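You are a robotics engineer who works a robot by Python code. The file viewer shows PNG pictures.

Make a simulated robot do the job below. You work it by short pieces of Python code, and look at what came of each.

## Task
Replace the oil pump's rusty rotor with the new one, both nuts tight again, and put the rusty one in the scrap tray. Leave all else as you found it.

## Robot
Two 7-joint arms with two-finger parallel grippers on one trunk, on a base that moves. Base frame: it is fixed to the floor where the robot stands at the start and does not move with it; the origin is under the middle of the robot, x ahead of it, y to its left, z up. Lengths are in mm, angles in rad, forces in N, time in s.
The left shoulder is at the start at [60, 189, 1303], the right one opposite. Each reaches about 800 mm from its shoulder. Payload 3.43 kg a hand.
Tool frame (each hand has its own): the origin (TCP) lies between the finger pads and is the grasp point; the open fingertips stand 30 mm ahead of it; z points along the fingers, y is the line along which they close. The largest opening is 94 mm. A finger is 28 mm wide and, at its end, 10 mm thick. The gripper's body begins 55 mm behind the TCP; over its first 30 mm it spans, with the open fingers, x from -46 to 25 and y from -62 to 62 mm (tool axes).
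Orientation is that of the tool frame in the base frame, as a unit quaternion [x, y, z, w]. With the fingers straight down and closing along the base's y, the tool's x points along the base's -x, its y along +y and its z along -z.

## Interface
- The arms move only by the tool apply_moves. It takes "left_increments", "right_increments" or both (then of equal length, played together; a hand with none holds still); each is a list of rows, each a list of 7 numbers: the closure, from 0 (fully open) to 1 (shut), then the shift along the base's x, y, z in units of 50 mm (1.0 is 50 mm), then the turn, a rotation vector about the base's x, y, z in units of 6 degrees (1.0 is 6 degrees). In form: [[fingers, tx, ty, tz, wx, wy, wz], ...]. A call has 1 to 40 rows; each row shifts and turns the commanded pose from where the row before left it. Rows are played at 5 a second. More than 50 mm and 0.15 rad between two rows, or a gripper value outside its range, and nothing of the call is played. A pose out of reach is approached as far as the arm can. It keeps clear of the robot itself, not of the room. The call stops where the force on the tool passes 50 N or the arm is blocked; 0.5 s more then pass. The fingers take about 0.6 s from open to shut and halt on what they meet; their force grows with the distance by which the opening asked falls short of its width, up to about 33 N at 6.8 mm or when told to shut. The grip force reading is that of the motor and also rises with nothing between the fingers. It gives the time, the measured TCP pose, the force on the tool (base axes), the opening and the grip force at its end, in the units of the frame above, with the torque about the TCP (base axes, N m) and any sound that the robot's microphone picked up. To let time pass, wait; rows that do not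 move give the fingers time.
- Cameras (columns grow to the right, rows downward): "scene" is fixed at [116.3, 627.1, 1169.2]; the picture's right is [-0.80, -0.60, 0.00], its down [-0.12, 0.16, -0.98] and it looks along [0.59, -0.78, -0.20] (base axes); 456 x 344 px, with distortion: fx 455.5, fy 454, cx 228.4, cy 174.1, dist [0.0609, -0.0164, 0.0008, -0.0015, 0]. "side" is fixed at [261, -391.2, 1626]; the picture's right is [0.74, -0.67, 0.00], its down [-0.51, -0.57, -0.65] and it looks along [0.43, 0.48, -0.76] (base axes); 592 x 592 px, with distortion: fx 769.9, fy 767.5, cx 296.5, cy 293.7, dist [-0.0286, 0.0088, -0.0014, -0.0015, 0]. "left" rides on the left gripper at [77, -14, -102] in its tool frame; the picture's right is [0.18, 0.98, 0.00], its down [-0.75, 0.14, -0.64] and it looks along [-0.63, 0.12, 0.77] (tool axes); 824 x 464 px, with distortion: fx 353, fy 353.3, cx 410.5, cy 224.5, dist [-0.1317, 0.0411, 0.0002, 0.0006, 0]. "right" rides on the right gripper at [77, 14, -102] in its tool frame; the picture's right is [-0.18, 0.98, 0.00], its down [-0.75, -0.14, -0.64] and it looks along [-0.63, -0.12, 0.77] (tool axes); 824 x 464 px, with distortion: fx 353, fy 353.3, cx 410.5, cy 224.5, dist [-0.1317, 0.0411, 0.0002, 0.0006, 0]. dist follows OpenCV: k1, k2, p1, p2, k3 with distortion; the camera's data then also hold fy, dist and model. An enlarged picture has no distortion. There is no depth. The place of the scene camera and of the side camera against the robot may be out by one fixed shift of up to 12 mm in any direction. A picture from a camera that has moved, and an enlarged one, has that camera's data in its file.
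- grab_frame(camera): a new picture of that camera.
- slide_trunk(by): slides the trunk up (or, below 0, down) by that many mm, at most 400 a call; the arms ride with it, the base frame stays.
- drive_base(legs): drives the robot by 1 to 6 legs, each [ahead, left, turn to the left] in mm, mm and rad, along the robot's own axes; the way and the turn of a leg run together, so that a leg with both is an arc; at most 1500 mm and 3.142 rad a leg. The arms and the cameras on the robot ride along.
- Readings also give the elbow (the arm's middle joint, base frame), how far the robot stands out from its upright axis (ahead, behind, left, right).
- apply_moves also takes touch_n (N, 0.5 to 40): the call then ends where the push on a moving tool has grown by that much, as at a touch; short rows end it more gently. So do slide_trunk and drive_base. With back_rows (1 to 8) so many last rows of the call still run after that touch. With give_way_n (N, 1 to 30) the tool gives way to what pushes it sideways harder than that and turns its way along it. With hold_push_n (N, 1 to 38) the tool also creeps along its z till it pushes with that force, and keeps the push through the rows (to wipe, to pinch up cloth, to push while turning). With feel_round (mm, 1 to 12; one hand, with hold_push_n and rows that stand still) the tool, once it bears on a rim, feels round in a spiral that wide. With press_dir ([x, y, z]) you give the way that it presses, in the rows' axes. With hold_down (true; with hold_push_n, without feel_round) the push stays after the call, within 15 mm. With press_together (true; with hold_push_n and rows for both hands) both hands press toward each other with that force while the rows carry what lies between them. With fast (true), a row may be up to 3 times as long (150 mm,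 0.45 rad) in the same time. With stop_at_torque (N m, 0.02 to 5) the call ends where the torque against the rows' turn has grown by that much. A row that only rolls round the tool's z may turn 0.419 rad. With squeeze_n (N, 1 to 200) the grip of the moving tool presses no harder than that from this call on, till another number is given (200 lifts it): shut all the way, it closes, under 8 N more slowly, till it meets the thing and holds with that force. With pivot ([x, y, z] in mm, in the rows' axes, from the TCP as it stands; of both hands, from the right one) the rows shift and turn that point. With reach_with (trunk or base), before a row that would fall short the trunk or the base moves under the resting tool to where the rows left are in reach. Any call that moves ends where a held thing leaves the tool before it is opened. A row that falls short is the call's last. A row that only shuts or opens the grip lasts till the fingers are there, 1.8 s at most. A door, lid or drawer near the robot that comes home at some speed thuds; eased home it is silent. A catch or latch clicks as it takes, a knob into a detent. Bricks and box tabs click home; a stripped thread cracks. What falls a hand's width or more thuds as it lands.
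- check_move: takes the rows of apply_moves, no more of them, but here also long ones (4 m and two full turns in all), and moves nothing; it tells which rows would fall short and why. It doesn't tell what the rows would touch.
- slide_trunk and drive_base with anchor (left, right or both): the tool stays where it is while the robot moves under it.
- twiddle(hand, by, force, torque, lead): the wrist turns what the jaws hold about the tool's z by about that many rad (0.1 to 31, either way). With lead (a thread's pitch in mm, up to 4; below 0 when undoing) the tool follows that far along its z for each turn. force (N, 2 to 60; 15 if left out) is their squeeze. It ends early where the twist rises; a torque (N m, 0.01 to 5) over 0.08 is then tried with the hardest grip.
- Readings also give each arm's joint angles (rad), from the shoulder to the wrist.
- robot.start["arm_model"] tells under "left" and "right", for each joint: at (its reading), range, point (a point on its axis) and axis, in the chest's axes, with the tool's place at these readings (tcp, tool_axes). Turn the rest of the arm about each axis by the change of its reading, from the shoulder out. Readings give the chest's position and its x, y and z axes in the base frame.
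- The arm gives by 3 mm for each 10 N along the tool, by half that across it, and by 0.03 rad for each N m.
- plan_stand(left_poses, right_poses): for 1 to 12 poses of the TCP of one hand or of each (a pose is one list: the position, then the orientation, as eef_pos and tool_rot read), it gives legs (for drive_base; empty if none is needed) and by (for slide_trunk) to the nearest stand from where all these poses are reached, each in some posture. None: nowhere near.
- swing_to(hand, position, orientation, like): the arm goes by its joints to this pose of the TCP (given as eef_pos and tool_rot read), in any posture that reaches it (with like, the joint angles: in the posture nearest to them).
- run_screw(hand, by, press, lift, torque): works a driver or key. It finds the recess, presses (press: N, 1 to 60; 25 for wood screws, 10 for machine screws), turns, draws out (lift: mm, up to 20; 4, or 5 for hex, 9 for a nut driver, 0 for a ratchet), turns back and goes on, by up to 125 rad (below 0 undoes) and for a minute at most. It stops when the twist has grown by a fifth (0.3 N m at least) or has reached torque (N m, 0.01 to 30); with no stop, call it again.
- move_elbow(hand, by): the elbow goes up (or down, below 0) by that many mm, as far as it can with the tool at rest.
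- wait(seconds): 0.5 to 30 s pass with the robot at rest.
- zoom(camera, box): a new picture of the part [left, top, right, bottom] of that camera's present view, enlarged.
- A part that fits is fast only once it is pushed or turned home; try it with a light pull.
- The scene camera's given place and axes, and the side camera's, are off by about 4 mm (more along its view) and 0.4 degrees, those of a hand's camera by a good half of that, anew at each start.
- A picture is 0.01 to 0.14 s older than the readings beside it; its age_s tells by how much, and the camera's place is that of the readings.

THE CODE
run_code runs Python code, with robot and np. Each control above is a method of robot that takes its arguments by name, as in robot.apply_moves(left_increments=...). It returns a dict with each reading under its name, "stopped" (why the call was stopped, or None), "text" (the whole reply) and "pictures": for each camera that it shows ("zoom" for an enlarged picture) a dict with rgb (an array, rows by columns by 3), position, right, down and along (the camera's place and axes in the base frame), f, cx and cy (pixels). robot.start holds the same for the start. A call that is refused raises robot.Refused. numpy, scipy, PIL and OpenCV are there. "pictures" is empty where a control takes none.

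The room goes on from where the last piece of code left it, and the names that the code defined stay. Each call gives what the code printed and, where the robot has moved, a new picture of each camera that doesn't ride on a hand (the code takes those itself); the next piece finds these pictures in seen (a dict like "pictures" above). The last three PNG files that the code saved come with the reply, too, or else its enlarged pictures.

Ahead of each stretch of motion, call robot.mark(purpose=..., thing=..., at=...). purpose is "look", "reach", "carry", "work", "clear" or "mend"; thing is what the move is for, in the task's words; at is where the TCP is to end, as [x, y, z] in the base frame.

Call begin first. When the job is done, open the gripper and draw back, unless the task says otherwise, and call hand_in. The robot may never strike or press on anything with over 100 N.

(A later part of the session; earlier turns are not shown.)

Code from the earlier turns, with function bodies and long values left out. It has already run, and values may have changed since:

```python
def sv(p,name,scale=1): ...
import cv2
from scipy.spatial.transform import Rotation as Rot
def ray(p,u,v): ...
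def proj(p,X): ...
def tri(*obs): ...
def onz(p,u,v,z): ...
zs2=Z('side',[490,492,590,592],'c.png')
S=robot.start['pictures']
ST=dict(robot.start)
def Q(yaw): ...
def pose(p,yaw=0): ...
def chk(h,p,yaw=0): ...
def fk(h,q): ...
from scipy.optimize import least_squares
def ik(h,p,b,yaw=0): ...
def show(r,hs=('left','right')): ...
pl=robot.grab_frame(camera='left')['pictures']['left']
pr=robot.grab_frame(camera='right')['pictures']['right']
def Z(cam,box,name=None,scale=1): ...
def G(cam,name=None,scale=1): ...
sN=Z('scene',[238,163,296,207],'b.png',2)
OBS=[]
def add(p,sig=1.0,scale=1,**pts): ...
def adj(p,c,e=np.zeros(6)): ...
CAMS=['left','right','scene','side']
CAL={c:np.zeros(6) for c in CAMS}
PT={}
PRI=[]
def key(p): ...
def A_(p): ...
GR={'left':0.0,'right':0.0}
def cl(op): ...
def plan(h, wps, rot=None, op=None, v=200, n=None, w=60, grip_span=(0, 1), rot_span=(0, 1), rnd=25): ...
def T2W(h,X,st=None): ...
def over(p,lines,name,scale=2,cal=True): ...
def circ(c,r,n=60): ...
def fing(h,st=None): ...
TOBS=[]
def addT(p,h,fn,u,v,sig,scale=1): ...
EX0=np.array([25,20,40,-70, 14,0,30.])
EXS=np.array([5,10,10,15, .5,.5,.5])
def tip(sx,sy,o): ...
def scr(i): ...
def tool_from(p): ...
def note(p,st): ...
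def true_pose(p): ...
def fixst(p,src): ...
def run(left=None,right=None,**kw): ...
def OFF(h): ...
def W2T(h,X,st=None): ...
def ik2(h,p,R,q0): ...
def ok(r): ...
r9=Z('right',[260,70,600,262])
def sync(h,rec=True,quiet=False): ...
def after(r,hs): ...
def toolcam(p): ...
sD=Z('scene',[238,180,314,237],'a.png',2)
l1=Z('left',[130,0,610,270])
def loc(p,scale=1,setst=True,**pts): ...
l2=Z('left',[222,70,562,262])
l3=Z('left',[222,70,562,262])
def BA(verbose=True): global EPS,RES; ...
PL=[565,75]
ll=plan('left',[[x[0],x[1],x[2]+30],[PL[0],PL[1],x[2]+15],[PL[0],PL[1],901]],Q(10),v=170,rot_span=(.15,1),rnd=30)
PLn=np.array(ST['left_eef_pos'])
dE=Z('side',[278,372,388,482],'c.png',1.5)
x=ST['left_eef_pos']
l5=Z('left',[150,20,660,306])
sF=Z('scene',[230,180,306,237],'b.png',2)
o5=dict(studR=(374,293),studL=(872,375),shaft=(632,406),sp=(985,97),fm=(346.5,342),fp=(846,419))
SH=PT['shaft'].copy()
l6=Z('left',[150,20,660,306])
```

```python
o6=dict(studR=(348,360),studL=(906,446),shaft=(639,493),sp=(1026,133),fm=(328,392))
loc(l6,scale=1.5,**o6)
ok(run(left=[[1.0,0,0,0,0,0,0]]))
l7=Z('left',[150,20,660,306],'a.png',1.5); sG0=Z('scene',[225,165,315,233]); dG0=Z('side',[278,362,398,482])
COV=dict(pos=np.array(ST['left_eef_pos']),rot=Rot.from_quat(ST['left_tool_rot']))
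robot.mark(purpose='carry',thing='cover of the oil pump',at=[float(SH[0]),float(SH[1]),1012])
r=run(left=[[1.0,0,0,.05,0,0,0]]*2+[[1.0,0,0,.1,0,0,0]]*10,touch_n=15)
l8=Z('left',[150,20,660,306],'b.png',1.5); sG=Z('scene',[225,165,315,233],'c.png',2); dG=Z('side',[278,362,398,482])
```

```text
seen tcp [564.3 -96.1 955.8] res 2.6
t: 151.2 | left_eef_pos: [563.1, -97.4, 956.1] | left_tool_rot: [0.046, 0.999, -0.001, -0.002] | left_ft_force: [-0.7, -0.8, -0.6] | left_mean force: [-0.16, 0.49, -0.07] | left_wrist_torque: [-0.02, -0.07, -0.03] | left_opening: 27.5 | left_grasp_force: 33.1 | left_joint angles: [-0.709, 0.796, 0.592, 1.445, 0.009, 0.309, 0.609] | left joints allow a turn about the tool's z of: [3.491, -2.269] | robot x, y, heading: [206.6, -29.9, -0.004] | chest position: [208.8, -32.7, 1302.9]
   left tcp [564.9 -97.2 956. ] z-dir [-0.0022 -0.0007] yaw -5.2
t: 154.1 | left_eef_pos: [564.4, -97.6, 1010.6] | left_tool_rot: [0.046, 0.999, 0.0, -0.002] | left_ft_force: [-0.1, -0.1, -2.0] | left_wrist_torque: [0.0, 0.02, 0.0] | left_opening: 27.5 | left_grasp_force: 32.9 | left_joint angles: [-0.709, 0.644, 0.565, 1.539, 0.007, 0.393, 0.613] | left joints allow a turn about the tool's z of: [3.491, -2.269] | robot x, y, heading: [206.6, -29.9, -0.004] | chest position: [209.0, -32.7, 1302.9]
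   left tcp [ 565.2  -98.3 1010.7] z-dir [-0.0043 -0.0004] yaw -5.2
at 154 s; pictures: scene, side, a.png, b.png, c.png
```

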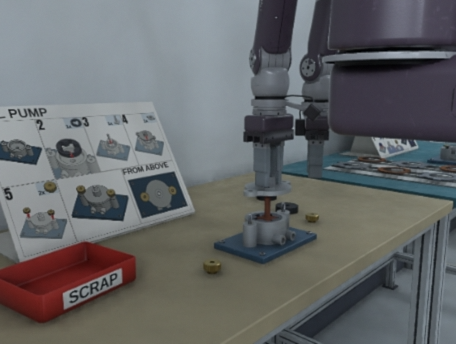

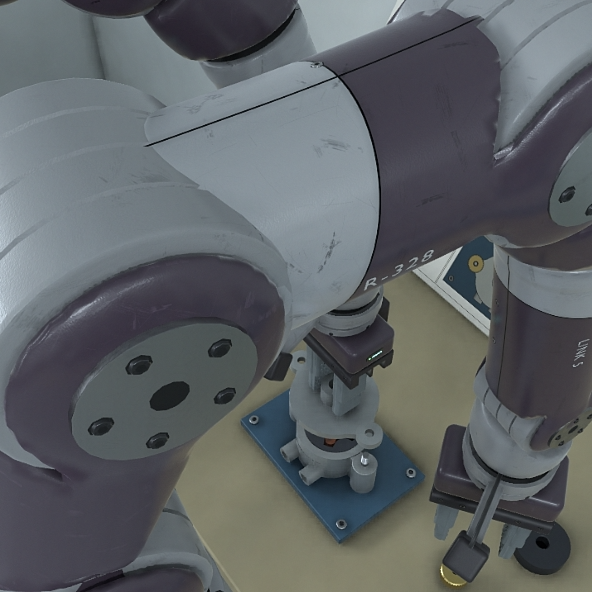

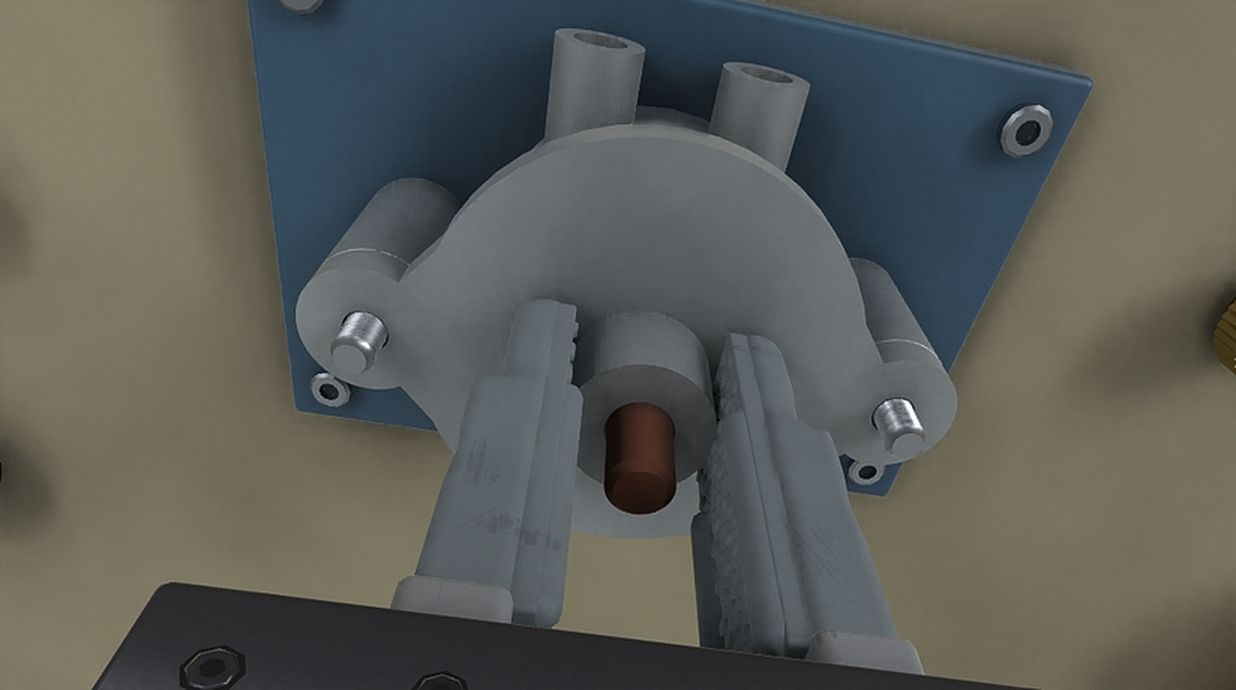

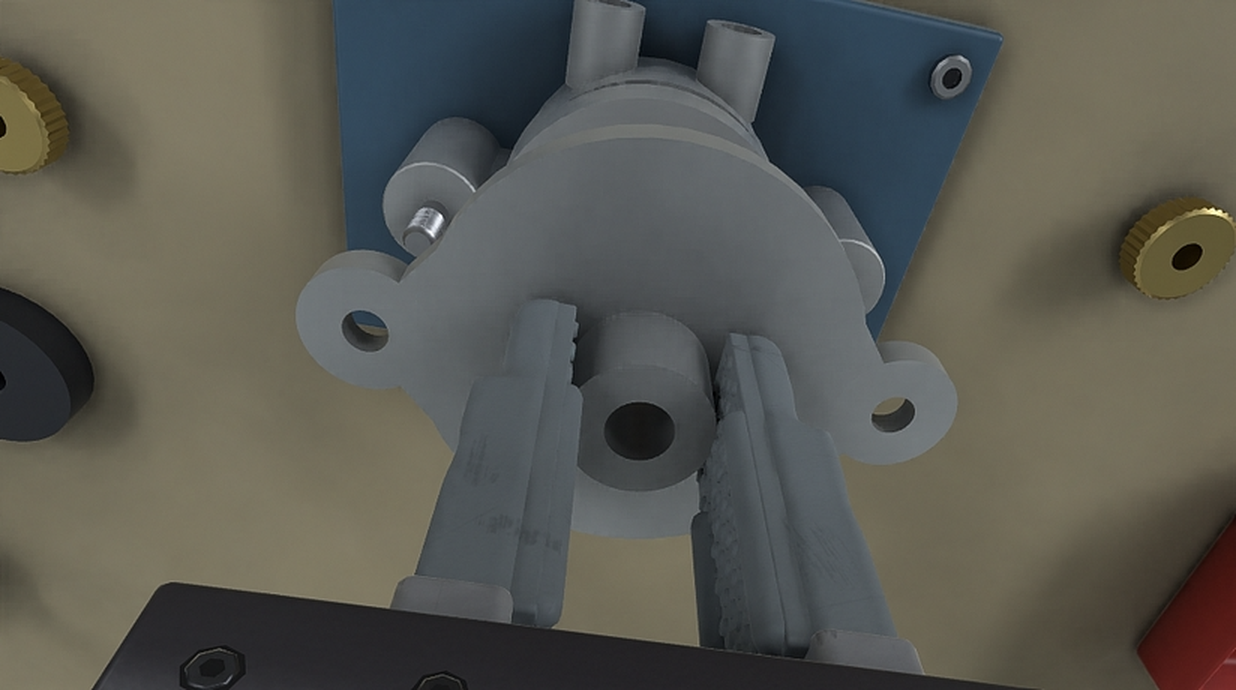

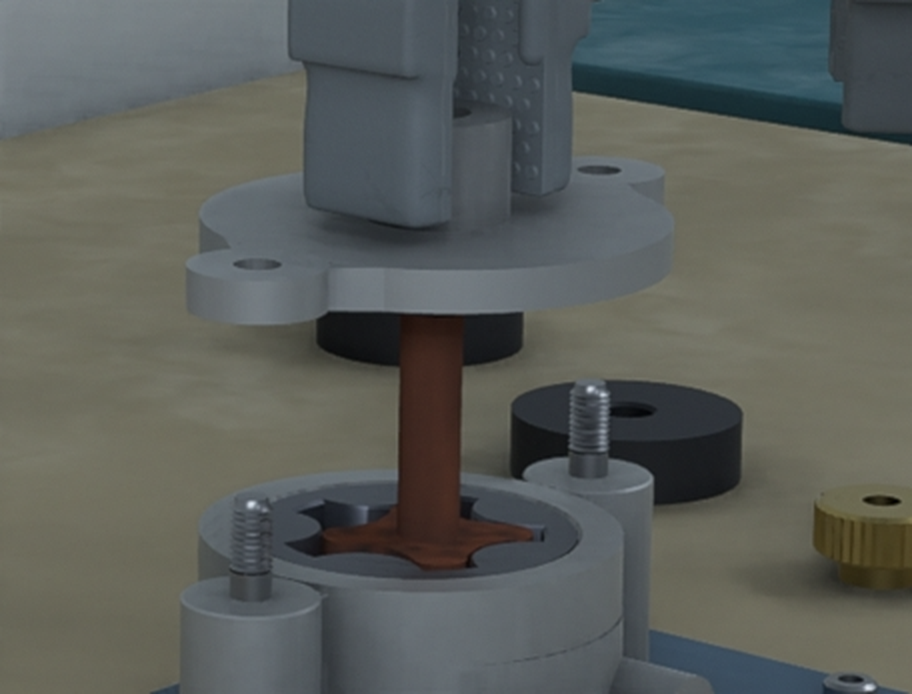

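```python
PK=[500,330,1045]
robot.mark(purpose='reach',thing='rusty rotor',at=[float(SH[0]),float(SH[1]),962])
x=ST['left_eef_pos']
ll=plan('left',[[x[0],x[1]+40,1040],PK],Q(-5),v=270,rnd=40)
rr=[[GR['right'],0,0,0,0,0,0]]*5+plan('right',[[562,-190,1015],[SH[0],SH[1],1004]],Q(30),op=40,v=190,rnd=80)
print(len(ll),len(rr),robot.check_move(left_increments=ll)['text'])
ok(run(left=ll,right=rr))
r12=Z('right',[230,0,600,208]); over(r12,[[PT[k]] for k in PT if not k.startswith('nut')],'a.png',1.5)
sH=Z('scene',[230,180,306,237],'b.png',2); dH=Z('side',[278,372,388,482],'c.png',1.5)
```

```text
13 13 every row is in reach
Traceback (most recent call last):
  File "code33", line 8, in <module>
    ok(run(left=ll,right=rr))
       ~~~^^^^^^^^^^^^^^^^^^
  File "code16", line 37, in run
    r=robot.apply_moves(**a,**kw)
Refused: row 6 steps farther than a row can; nothing moved
at 154 s; pictures: scene, side
```

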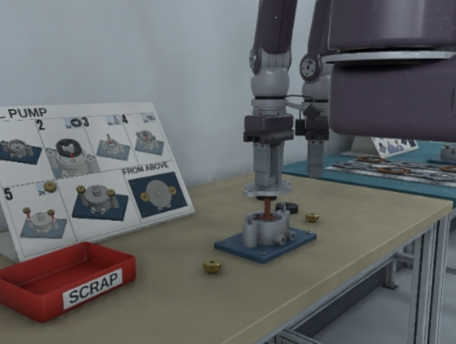

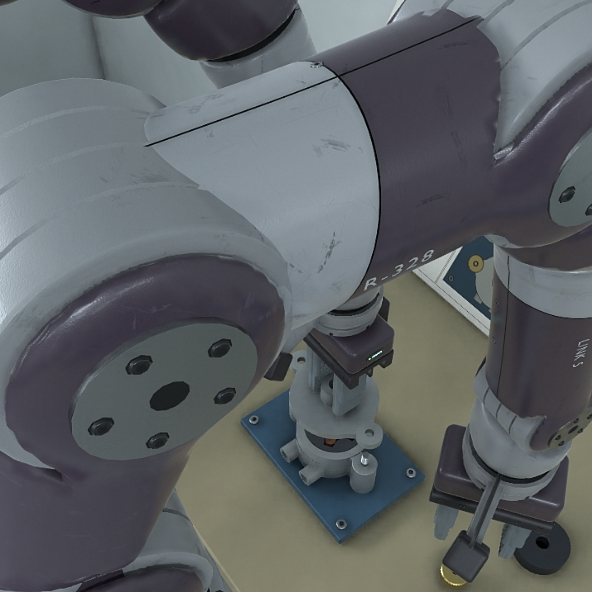

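```python
ll=plan('left',[[x[0],x[1]+40,1040],PK],Q(-5),v=240,rnd=40)
rr=[[GR['right'],0,0,0,0,0,0]]*6+plan('right',[[562,-190,1015],[SH[0],SH[1],1004]],Q(30),op=46,v=180,rnd=80)
ok(run(left=ll,right=rr))
r12=Z('right',[230,0,600,208]); over(r12,[[PT[k]] for k in PT if not k.startswith('nut')],'a.png',1.5)
sH=Z('scene',[230,180,306,237],'b.png',2); dH=Z('side',[278,372,388,482],'c.png',1.5)
```

```text
t: 158.2 | left_eef_pos: [499.3, 330.2, 1045.1] | left_tool_rot: [0.041, 0.999, 0.0, 0.0] | left_ft_force: [0.6, -0.6, -1.5] | left_wrist_torque: [-0.02, 0.0, 0.01] | left_opening: 27.5 | left_grasp_force: 33.0 | left_joint angles: [0.635, 0.297, 0.712, 1.934, -0.003, 0.197, -0.714] | right_eef_pos: [564.5, -95.4, 1003.5] | right_tool_rot: [-0.261, 0.965, -0.001, 0.001] | right_ft_force: [0.5, 0.0, -0.7] | right_wrist_torque: [-0.04, -0.01, 0.0] | right_opening: 45.9 | right_grasp_force: 0.0 | right_joint angles: [-0.389, 0.36, 0.932, 1.593, -0.01, 0.253, -0.127] | left joints allow a turn about the tool's z of: [2.269, -3.665] | right joints allow a turn about the tool's z of: [3.142, -2.793] | robot x, y, heading: [206.6, -29.9, -0.004] | chest position: [207.6, -27.8, 1302.7]
   left tcp [ 498.9  330.4 1045.3] z-dir [-0.0008  0.0011] yaw -4.7
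   right tcp [ 564.6  -95.4 1004.1] z-dir [ 0.0018 -0.001 ] yaw 30.2
at 158 s; pictures: scene, side, a.png, b.png, c.png
```

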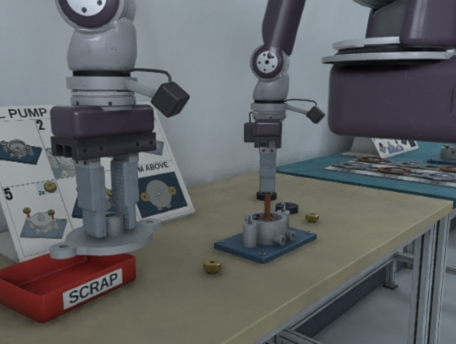

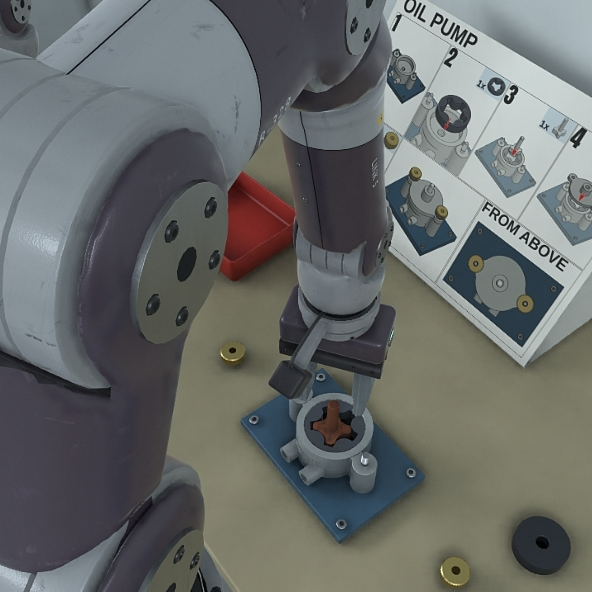

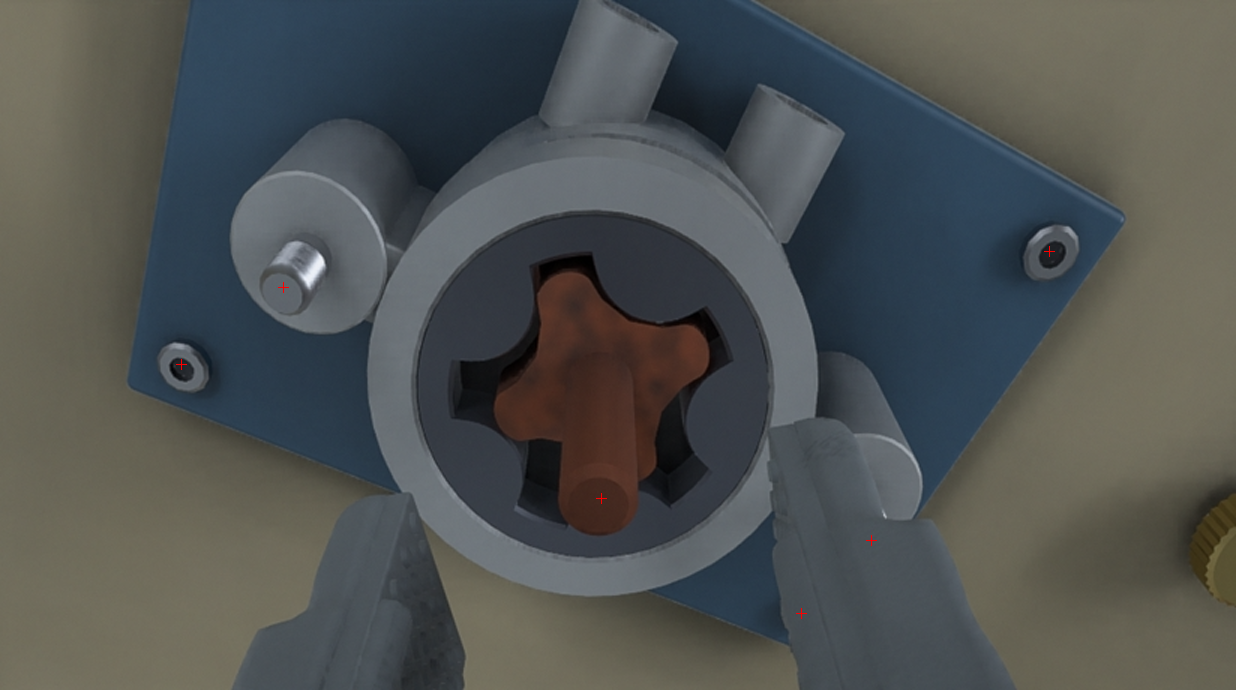

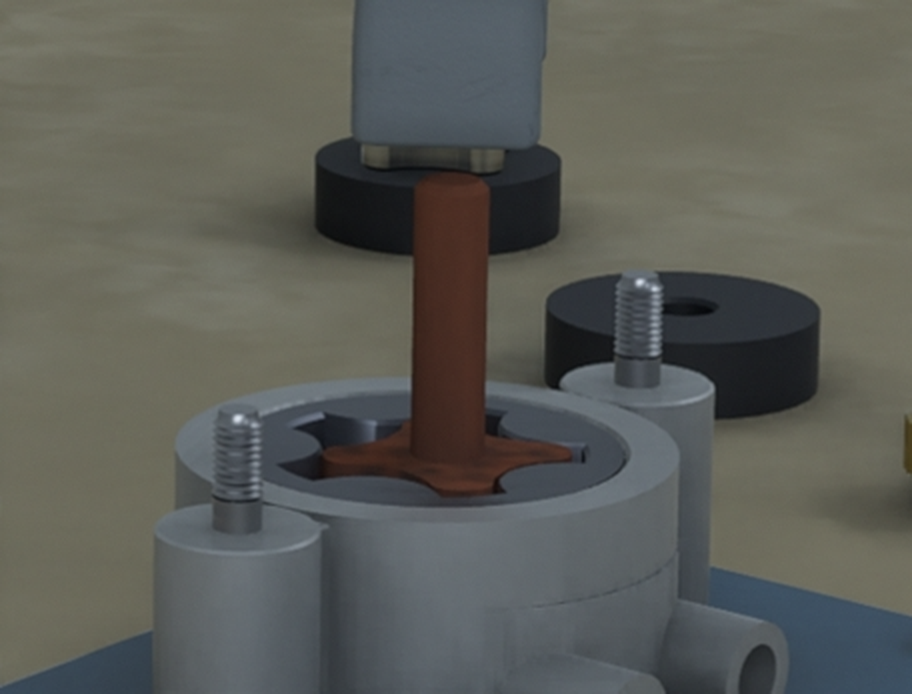

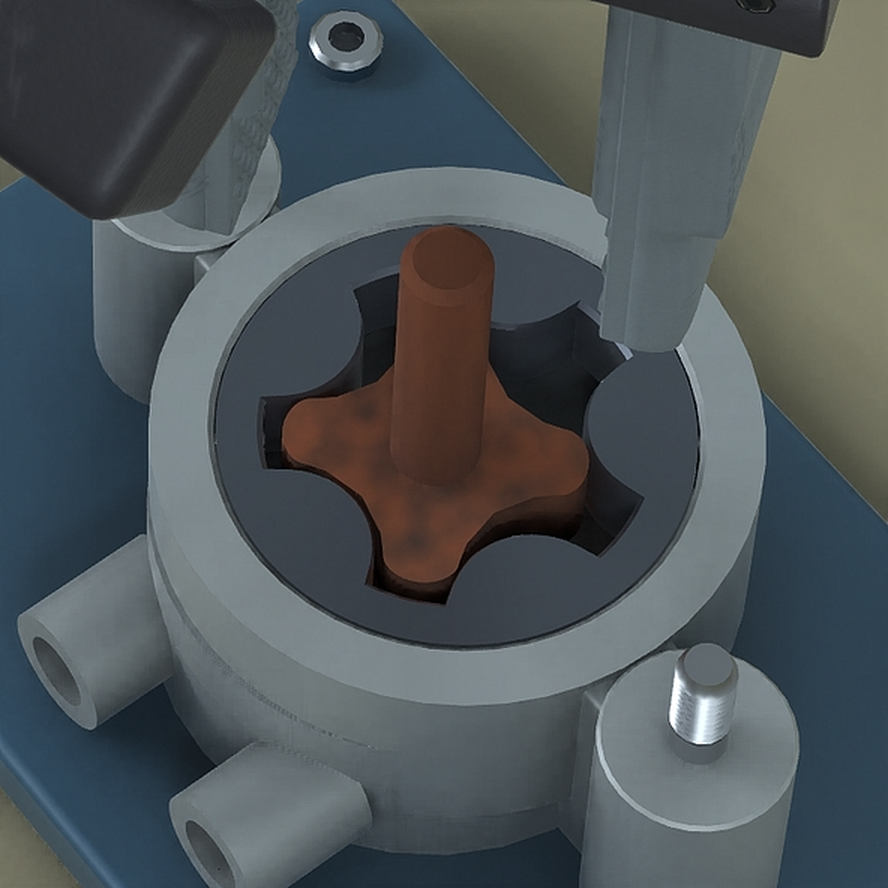

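```python
o12=dict(studR=(282,291),sp=(1052,254),fm=(182,368))
add(r12,scale=1.5,**o12); BA(False); SH=PT['shaft'].copy(); print(SH)
def rect(q,c,z,half=40,ppm=8):
    n=int(2*half*ppm); g=(np.arange(n)-(n-1)/2)/ppm
    X,Y=np.meshgrid(g,-g)   # picture right = +x, up = +y
    uv=proj(q,np.c_[X.ravel()+c[0],Y.ravel()+c[1],np.full(n*n,z)]).astype(np.float32)
    return cv2.remap(q['rgb'],uv[:,0].reshape(n,n),uv[:,1].reshape(n,n),cv2.INTER_CUBIC)
def gain(im,g=1.6): return np.clip(im.astype(float)*g,0,255).astype(np.uint8)
def cross(im,ang=None,ppm=8,r=None):
    im=im.copy();n=im.shape[0];c=(n-1)/2
    cv2.circle(im,(int(c*16),int(c*16)),6*ppm*16,(0,255,0),1,cv2.LINE_AA,4)
    if r: cv2.circle(im,(int(c*16),int(c*16)),int(r*ppm*16),(0,255,0),1,cv2.LINE_AA,4)
    if ang is not None:
        for k in range(4):
            a=np.radians(ang+90*k); cv2.line(im,(int(c*16),int(c*16)),(int((c+30*ppm*np.cos(a))*16),int((c-30*ppm*np.sin(a))*16)),(0,255,0),1,cv2.LINE_AA,4)
    return im
ra=rect(A_(r12),SH,914.5); rb=rect(A_(dH),SH,914.5)
sv(np.hstack([cross(gain(ra),r=21),cross(gain(rb),r=21)]),'a.png')
print('shaft now',tri((A_(r12),598/1.5,504/1.5),(A_(dH),447/1.5,259/1.5),(A_(sH),452.5/2,179/2)))
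loc(r12,scale=1.5,**o12)
ok(run(right=plan('right',[[SH[0],SH[1],963]],Q(30),op=26,v=90)))
r13=Z('right',[230,0,600,208]); over(r13,[[PT[k]] for k in PT if not k.startswith('nut')],'b.png',1.5)
```

```text
[564.74763632 -96.06714902 959.92939784]
shaft now (array([564.7, -96.6, 960.3]), [0.2, 0.1, 0.2])
  seen tcp [ 564.4  -95.6 1003.8] res 1.0
t: 159.3 | right_eef_pos: [565.3, -96.7, 962.5] | right_tool_rot: [-0.26, 0.966, -0.003, -0.004] | right_ft_force: [-0.5, -0.2, -0.6] | right_wrist_torque: [0.04, -0.02, -0.01] | right_opening: 26.0 | right_grasp_force: 0.0 | right_joint angles: [-0.387, 0.496, 0.956, 1.499, -0.021, 0.195, -0.119] | right joints allow a turn about the tool's z of: [3.142, -2.793] | robot x, y, heading: [206.6, -29.9, -0.004] | chest position: [207.7, -27.7, 1302.7]
   right tcp [565.2 -96.1 961.9] z-dir [-0.0047 -0.0071] yaw 30.1
at 159 s; pictures: scene, side, a.png, b.png
```

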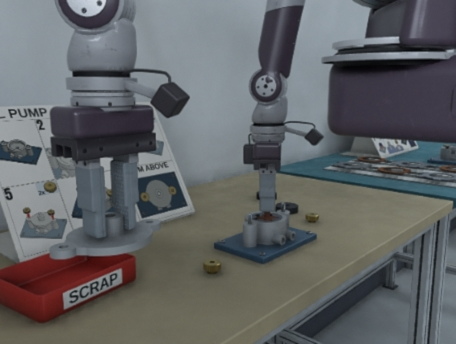

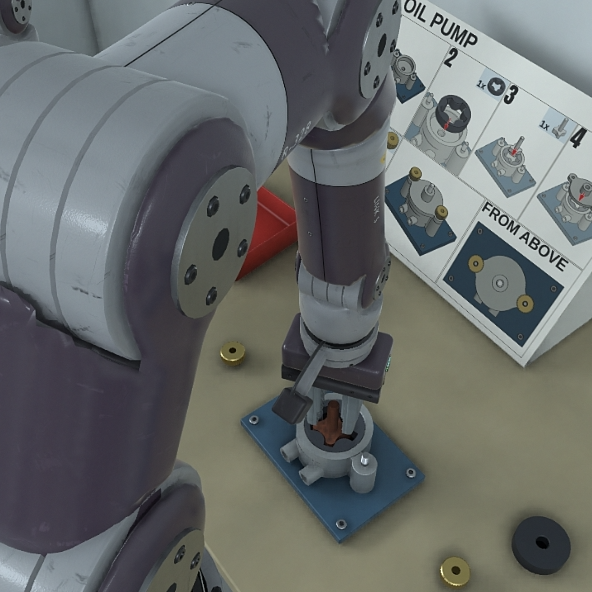

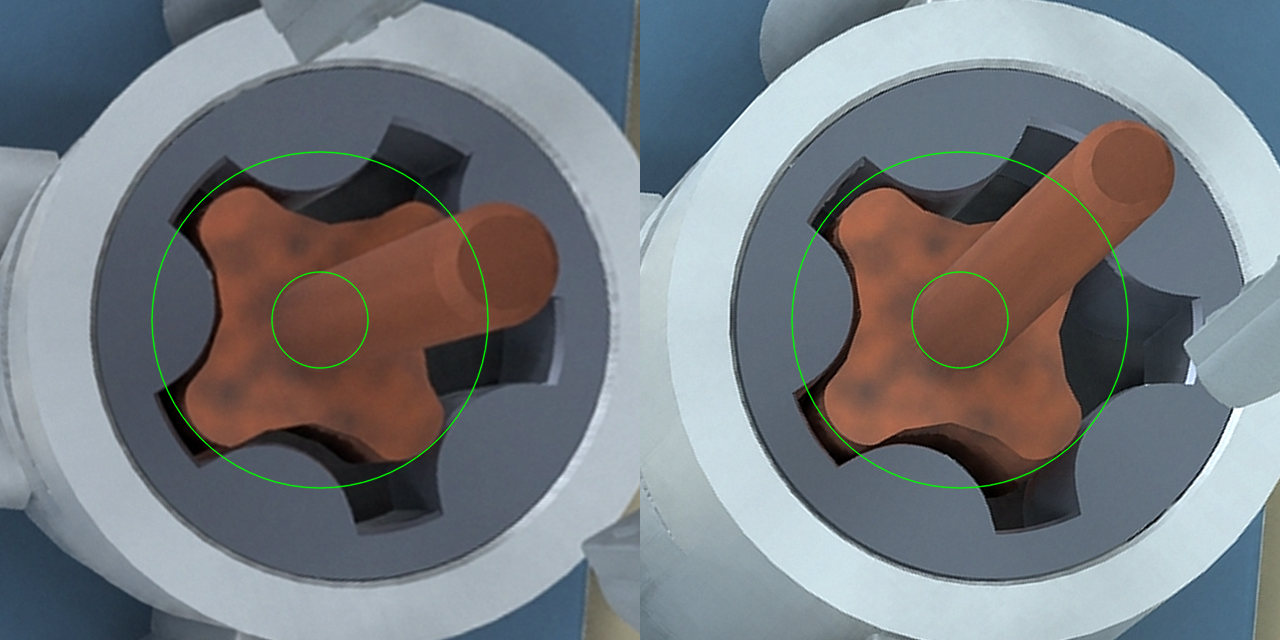

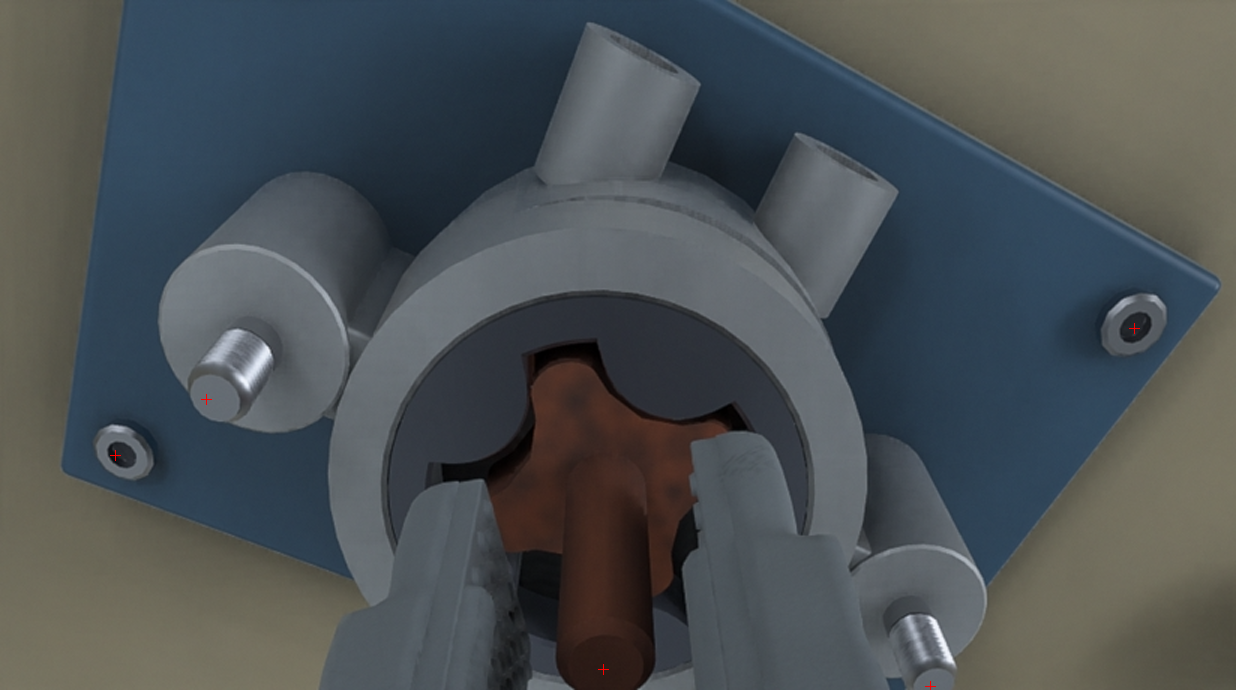

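```python
ok(run(right=[[1.0,0,0,0,0,0,0]]))
r14=Z('right',[230,20,600,228],'a.png',1.5); RUS=dict(pos=np.array(ST['right_eef_pos']),rot=Rot.from_quat(ST['right_tool_rot']))
robot.mark(purpose='carry',thing='rusty rotor',at=[681,227,926])
r=run(right=[[1.0,0,0,.05,0,0,0]]*2+[[1.0,0,0,.1,0,0,0]]*7,touch_n=12)
r15=Z('right',[230,20,600,228],'b.png',1.5)
sI=Z('scene',[230,180,306,237],'c.png',2); dI=Z('side',[278,372,388,482])
```

```text
t: 159.8 | right_eef_pos: [564.8, -96.9, 962.7] | right_tool_rot: [-0.256, 0.967, -0.001, 0.0] | right_ft_force: [1.3, -0.2, -0.2] | right_mean force: [-0.04, 0.4, 0.04] | right_wrist_torque: [0.03, -0.02, 0.02] | right_opening: 11.5 | right_grasp_force: 33.2 | right_joint angles: [-0.386, 0.489, 0.962, 1.506, -0.012, 0.183, -0.119] | right joints allow a turn about the tool's z of: [3.142, -2.793] | robot x, y, heading: [206.6, -29.9, -0.004] | chest position: [207.7, -27.7, 1302.7]
   right tcp [564.3 -96.7 962.8] z-dir [ 0.0009 -0.003 ] yaw 29.6
t: 162.0 | right_eef_pos: [565.6, -97.7, 1002.5] | right_tool_rot: [-0.256, 0.967, -0.001, 0.0] | right_ft_force: [0.6, -0.6, -1.1] | right_wrist_torque: [-0.02, -0.03, 0.0] | right_opening: 11.5 | right_grasp_force: 32.9 | right_joint angles: [-0.386, 0.367, 0.929, 1.593, -0.009, 0.253, -0.122] | right joints allow a turn about the tool's z of: [3.142, -2.793] | robot x, y, heading: [206.6, -29.9, -0.004] | chest position: [207.6, -27.8, 1302.7]
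   right tcp [ 565.2  -97.8 1003. ] z-dir [ 0.0009 -0.0029] yaw 29.6
at 162 s; pictures: scene, side, a.png, b.png, c.png
```

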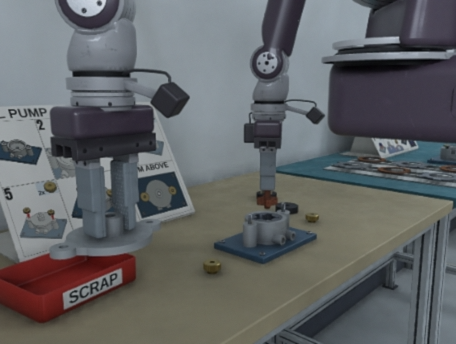

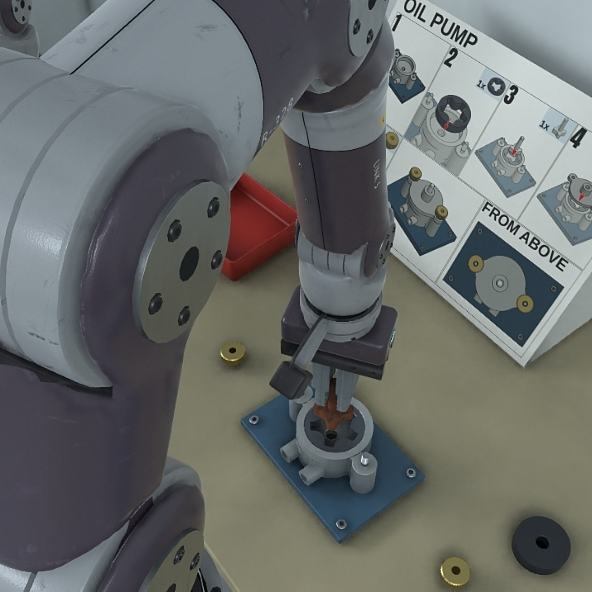

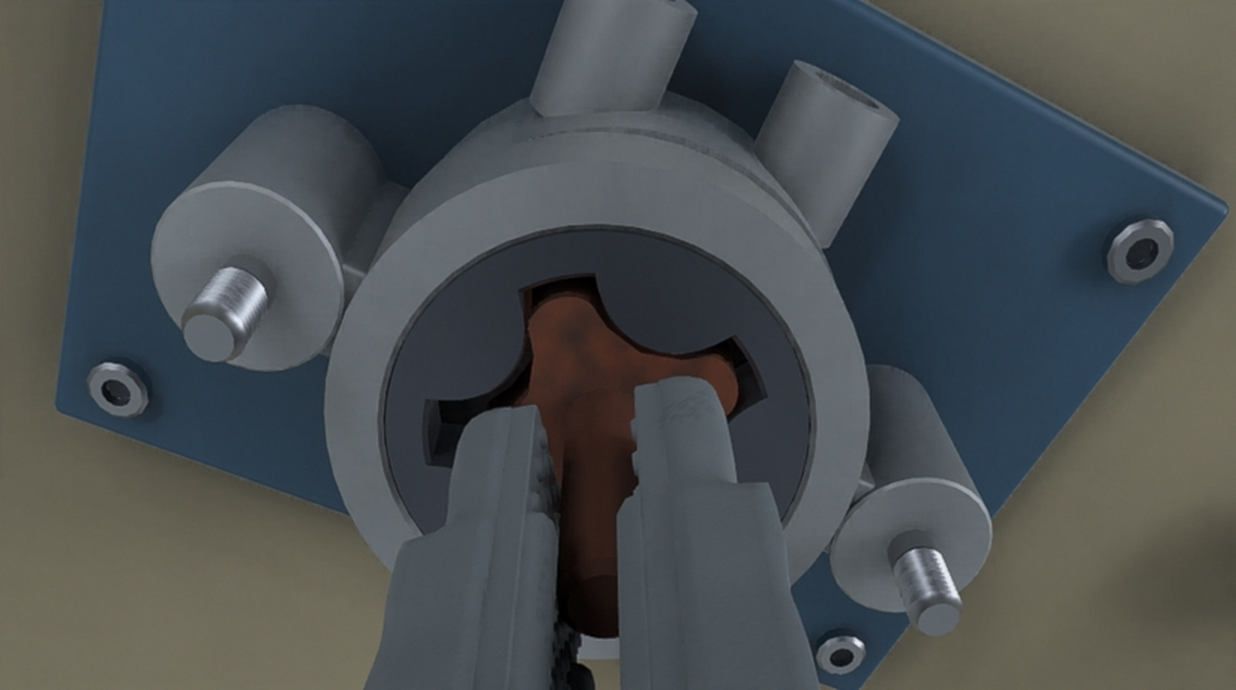

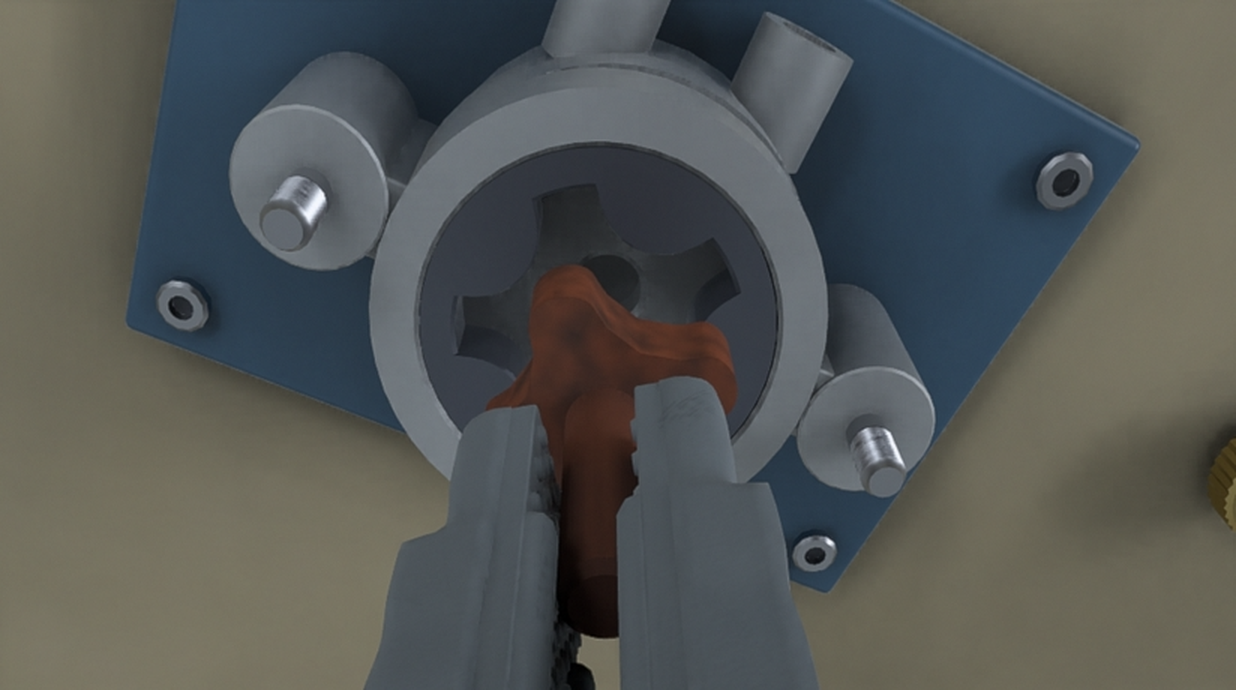

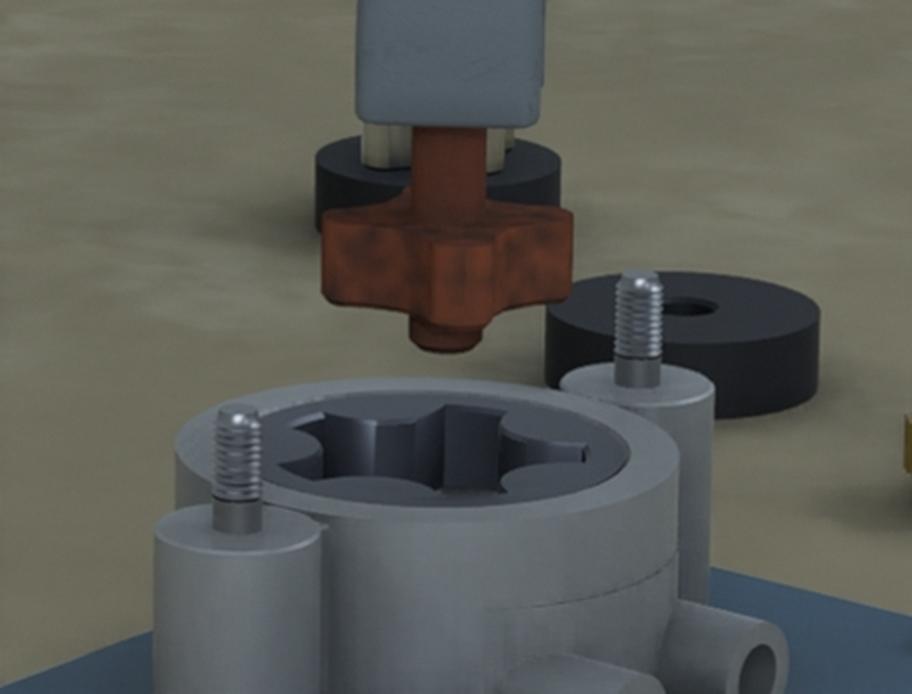

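```python
cs=[onz(A_(pl),u,v,900) for u,v in[(488,72),(678,122),(612,232),(455,211)]]; print(cs, np.mean(cs,0))
print(tri((A_(S['side']),156,200),(A_(S['scene']),38,297)),tri((A_(S['side']),303,215),(A_(S['scene']),83,242)))
az=np.radians(47); hd=np.array([np.cos(az),np.sin(az),0])
RT=Rot.from_rotvec(np.radians(40)*np.array([np.sin(az),-np.cos(az),0]))*Q(47); print(RT.apply([0,0,1]))
TT=np.array([703,250,0])-hd*36; TT[2]=934
x=ST['right_eef_pos']
rr=plan('right',[[x[0]+3,x[1]+2,1036],[TT[0]-8,TT[1]-10,1015],TT],RT,v=230,rot_span=(.2,.8),rnd=45)
print(len(rr),TT,robot.check_move(right_increments=rr)['text'])
q,e=ik2('right',TT,RT,ST['right_joint angles']); print(q.round(2),e,[ (p+ST['chest position']).round() for p in fk('right',q)[2]])
print([ (p+ST['chest position']).round() for p in fk('left',ST['left_joint angles'])[2]])
P=np.array(x);R=Rot.from_quat(ST['right_tool_rot'])
for w in rr:
    P=P+np.array(w[1:4])*50; R=Rot.from_rotvec(np.array(w[4:])*6,degrees=True)*R; print((P+R.apply([0,0,71])).round(),(P+R.apply([20,0,62])).round(),(P+R.apply([100,18,-95])).round())
```

```text
[array([636.8, 161.9, 900. ]), array([639.4, 336. , 900. ]), array([764.3, 343.5, 900. ]), array([769.1, 171.3, 900. ])] [702.4   253.175 900.   ]
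(array([640.7, 334.6, 899. ]), [0.9, 0.9]) (array([770.2, 175.1, 899.3]), [0.4, 0.4])
[ 0.4383801   0.4701051  -0.76604444]
15 [678.44805904 223.67126674 934.        ] every row is in reach
[-0.82  1.19  0.57  0.82 -0.02 -0.13  0.02] 0.0023692622974049115 [array([ 266., -216., 1203.]), array([ 266., -217., 1303.]), array([ 366., -109., 1363.]), array([ 469.,    0., 1300.]), array([ 521.,   55., 1246.]), array([ 589.,  127., 1091.]), array([ 619.,  160., 1037.])]
[array([ 266.,  161., 1203.]), array([ 266.,  161., 1303.]), array([ 303.,  189., 1455.]), array([ 426.,  280., 1510.]), array([ 468.,  310., 1432.]), array([ 497.,  331., 1252.]), array([ 497.,  332., 1182.])]
[566. -98. 937.] [ 548. -108.  946.] [ 470. -131. 1103.]
[567. -97. 950.] [ 550. -107.  959.] [ 471. -130. 1116.]
[573. -81. 961.] [556. -90. 970.] [ 477. -114. 1127.]
[584. -52. 962.] [566. -62. 971.] [ 485.  -88. 1126.]
[598. -15. 960.] [581. -26. 967.] [ 493.  -60. 1118.]
[616.  27. 958.] [598.  15. 964.] [ 501.  -31. 1105.]
[635.  73. 957.] [617.  60. 960.] [ 511.   -0. 1089.]
[654. 121. 958.] [637. 107. 958.] [ 523.   31. 1070.]
[672. 167. 958.] [656. 152. 956.] [ 536.   64. 1052.]
[688. 209. 959.] [673. 194. 955.] [ 550.   96. 1037.]
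[700. 241. 945.] [686. 226. 940.] [ 562.  122. 1012.]
[706. 252. 919.] [691. 237. 913.] [567. 130. 982.]
[708. 255. 898.] [693. 239. 892.] [570. 133. 960.]
[709. 256. 884.] [695. 241. 878.] [571. 135. 947.]
[710. 257. 880.] [695. 242. 874.] [571. 135. 942.]
at 162 s; pictures: scene, side
```

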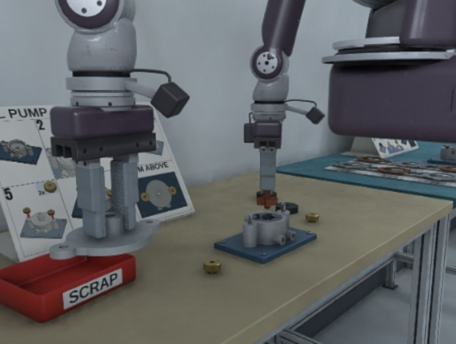

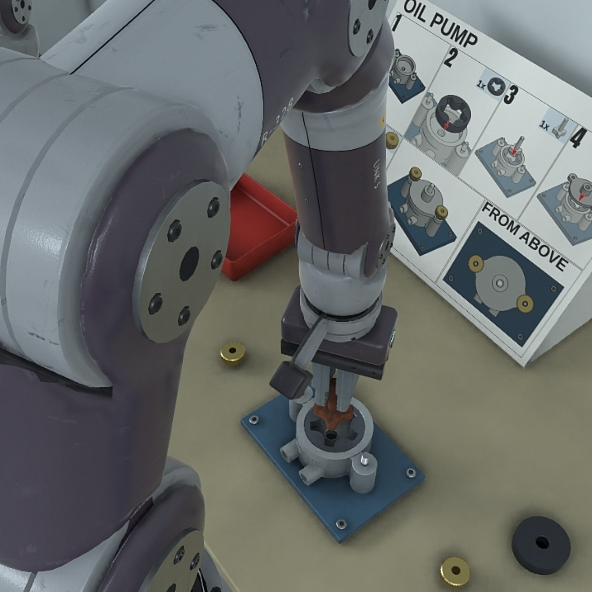

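```python
ok(run(right=rr))
r=run(right=[[1.0,0,0,-.05,0,0,0]]*7,touch_n=3)
G('right','a.png',1.3); Z('left',[150,20,660,306],'b.png',1.2); Z('scene',[0,200,180,335],'c.png',2)
```

```text
t: 165.5 | right_eef_pos: [678.3, 223.5, 932.7] | right_tool_rot: [-0.379, 0.86, 0.135, 0.313] | right_ft_force: [0.7, 0.2, -0.7] | right_wrist_torque: [-0.01, 0.03, 0.03] | right_opening: 11.5 | right_grasp_force: 32.6 | right_joint angles: [-0.82, 1.098, 0.929, 0.407, 0.33, 0.012, -0.337] | right joints allow a turn about the tool's z of: [5.76, -5.76] | robot x, y, heading: [206.6, -29.9, -0.004] | chest position: [207.5, -27.5, 1302.0]
   right tcp [678.7 224.7 933.2] z-dir [0.4352 0.4706] yaw 47.4
t: 167.2 | right_eef_pos: [678.5, 224.6, 924.5] | right_tool_rot: [-0.379, 0.86, 0.137, 0.313] | right_ft_force: [-0.1, 0.3, 0.1] | right_wrist_torque: [0.01, 0.0, 0.0] | right_opening: 11.5 | right_grasp_force: 33.6 | right_joint angles: [-0.822, 1.14, 0.906, 0.391, 0.328, 0.007, -0.335] | right joints allow a turn about the tool's z of: [5.76, -5.76] | robot x, y, heading: [206.6, -29.9, -0.004] | chest position: [207.4, -27.6, 1302.0] | stopped in row 6 (right hand): the force on the tool changed by as much as was asked; the commanded pose now lies on the row's line, as far along as the tool got
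   right tcp [677.9 224.9 924.5] z-dir [0.4349 0.4722] yaw 47.5
at 167 s; pictures: scene, side, a.png, b.png, c.png
```

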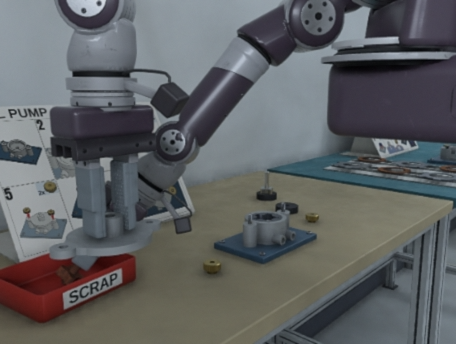

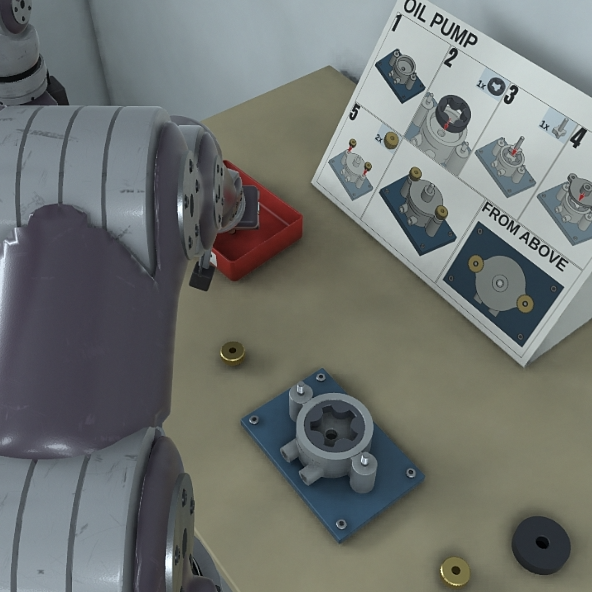

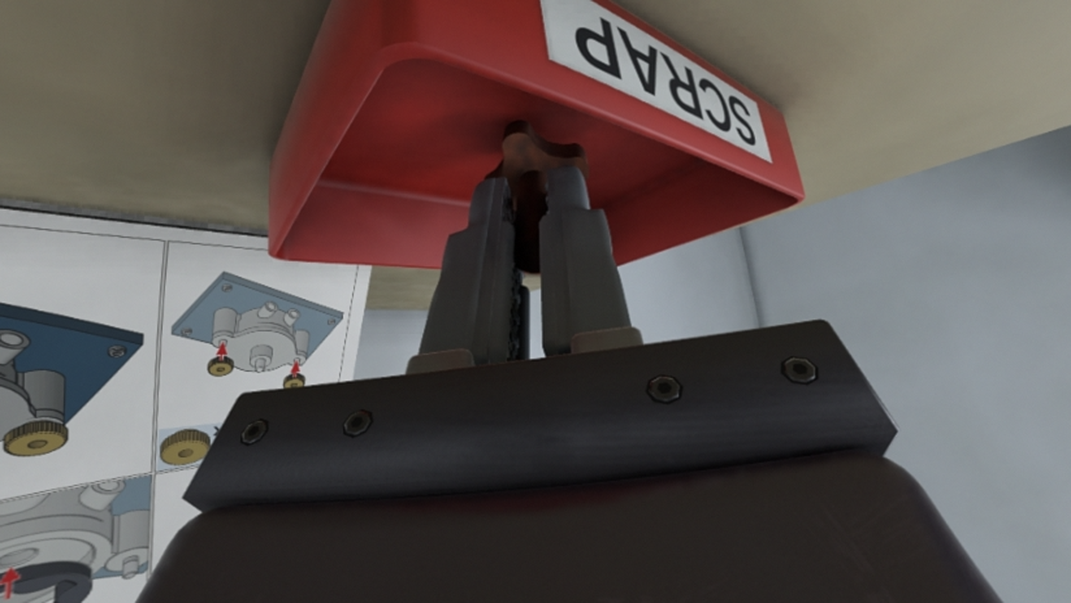

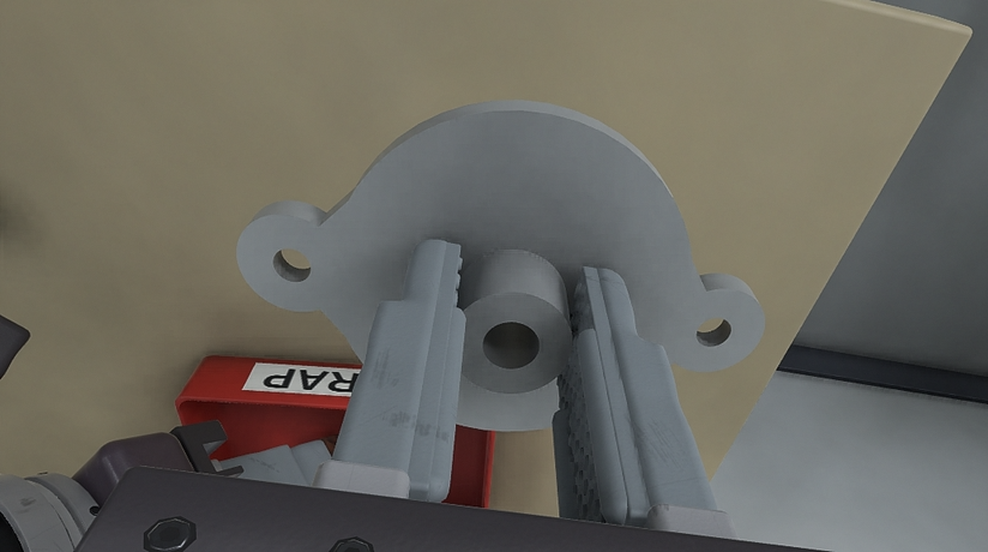

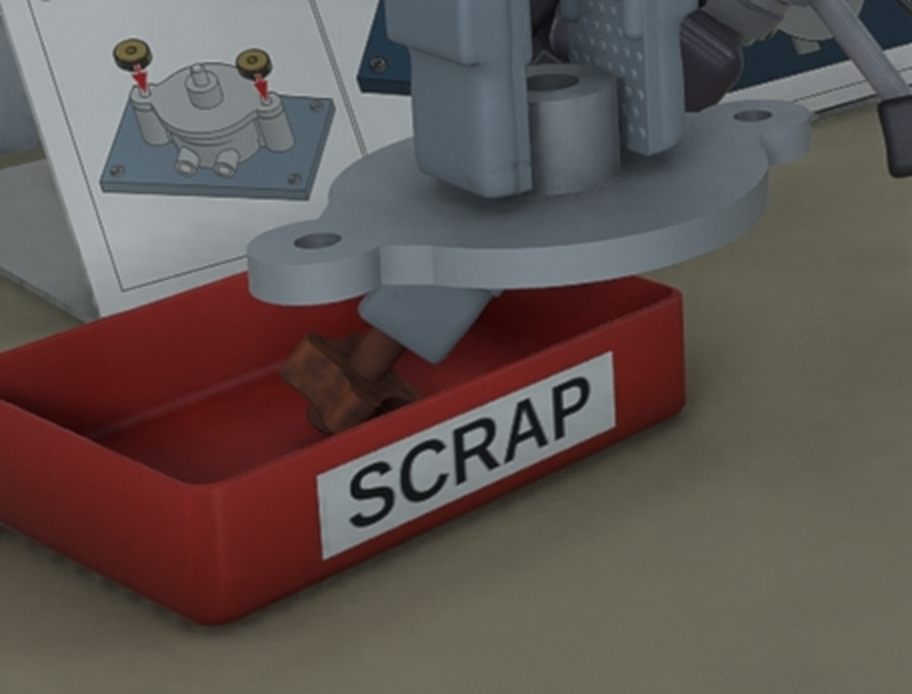

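```python
pr['cam']='right'
pk,_=tri((A_(zs2),311,294),(A_(sH),686/2,307/2),(A_(pr),327.5,188.5)); print('empty puck',pk,_)
zt=pk[2]
for dz in (-1,0,1): print('new top',onz(A_(sN),454/2,132/2,zt+59.5+dz),'body',onz(A_(sN),450.5/2,393/2,zt+14+dz))
print('with right cam',[proj(A_(pr),np.r_[onz(A_(sN),450.5/2,393/2,zt+14)[:2],zt])])
NW=onz(A_(sN),450.5/2,393/2,zt+14)
sJ=Z('scene',[248,168,288,198],'a.png',2)
dJ=Z('side',[285,380,385,480])
sv(np.hstack([cross(gain(rect(A_(sJ),NW,zt+14))),cross(gain(rect(A_(dJ),SH,914.5)),ang=39.7,r=21)]),'b.png')
over(pr,[circ([NW[0],NW[1],zt],28),circ([NW[0],NW[1],862],28),circ(pk,28)],'c.png',2)
```

```text
empty puck [ 646.5 -319.7  876.4] [0.9, 0.6, 0.6]
new top [ 757.1 -402.2  934.9] body [ 755.3 -399.9  889.4]
new top [ 754.4 -397.9  935.9] body [ 753.1 -396.2  890.4]
new top [ 751.7 -393.6  936.9] body [ 750.8 -392.6  891.4]
with right cam [array([[300.72883149, 261.30905633]])]
at 167 s; pictures: a.png, b.png, c.png
```

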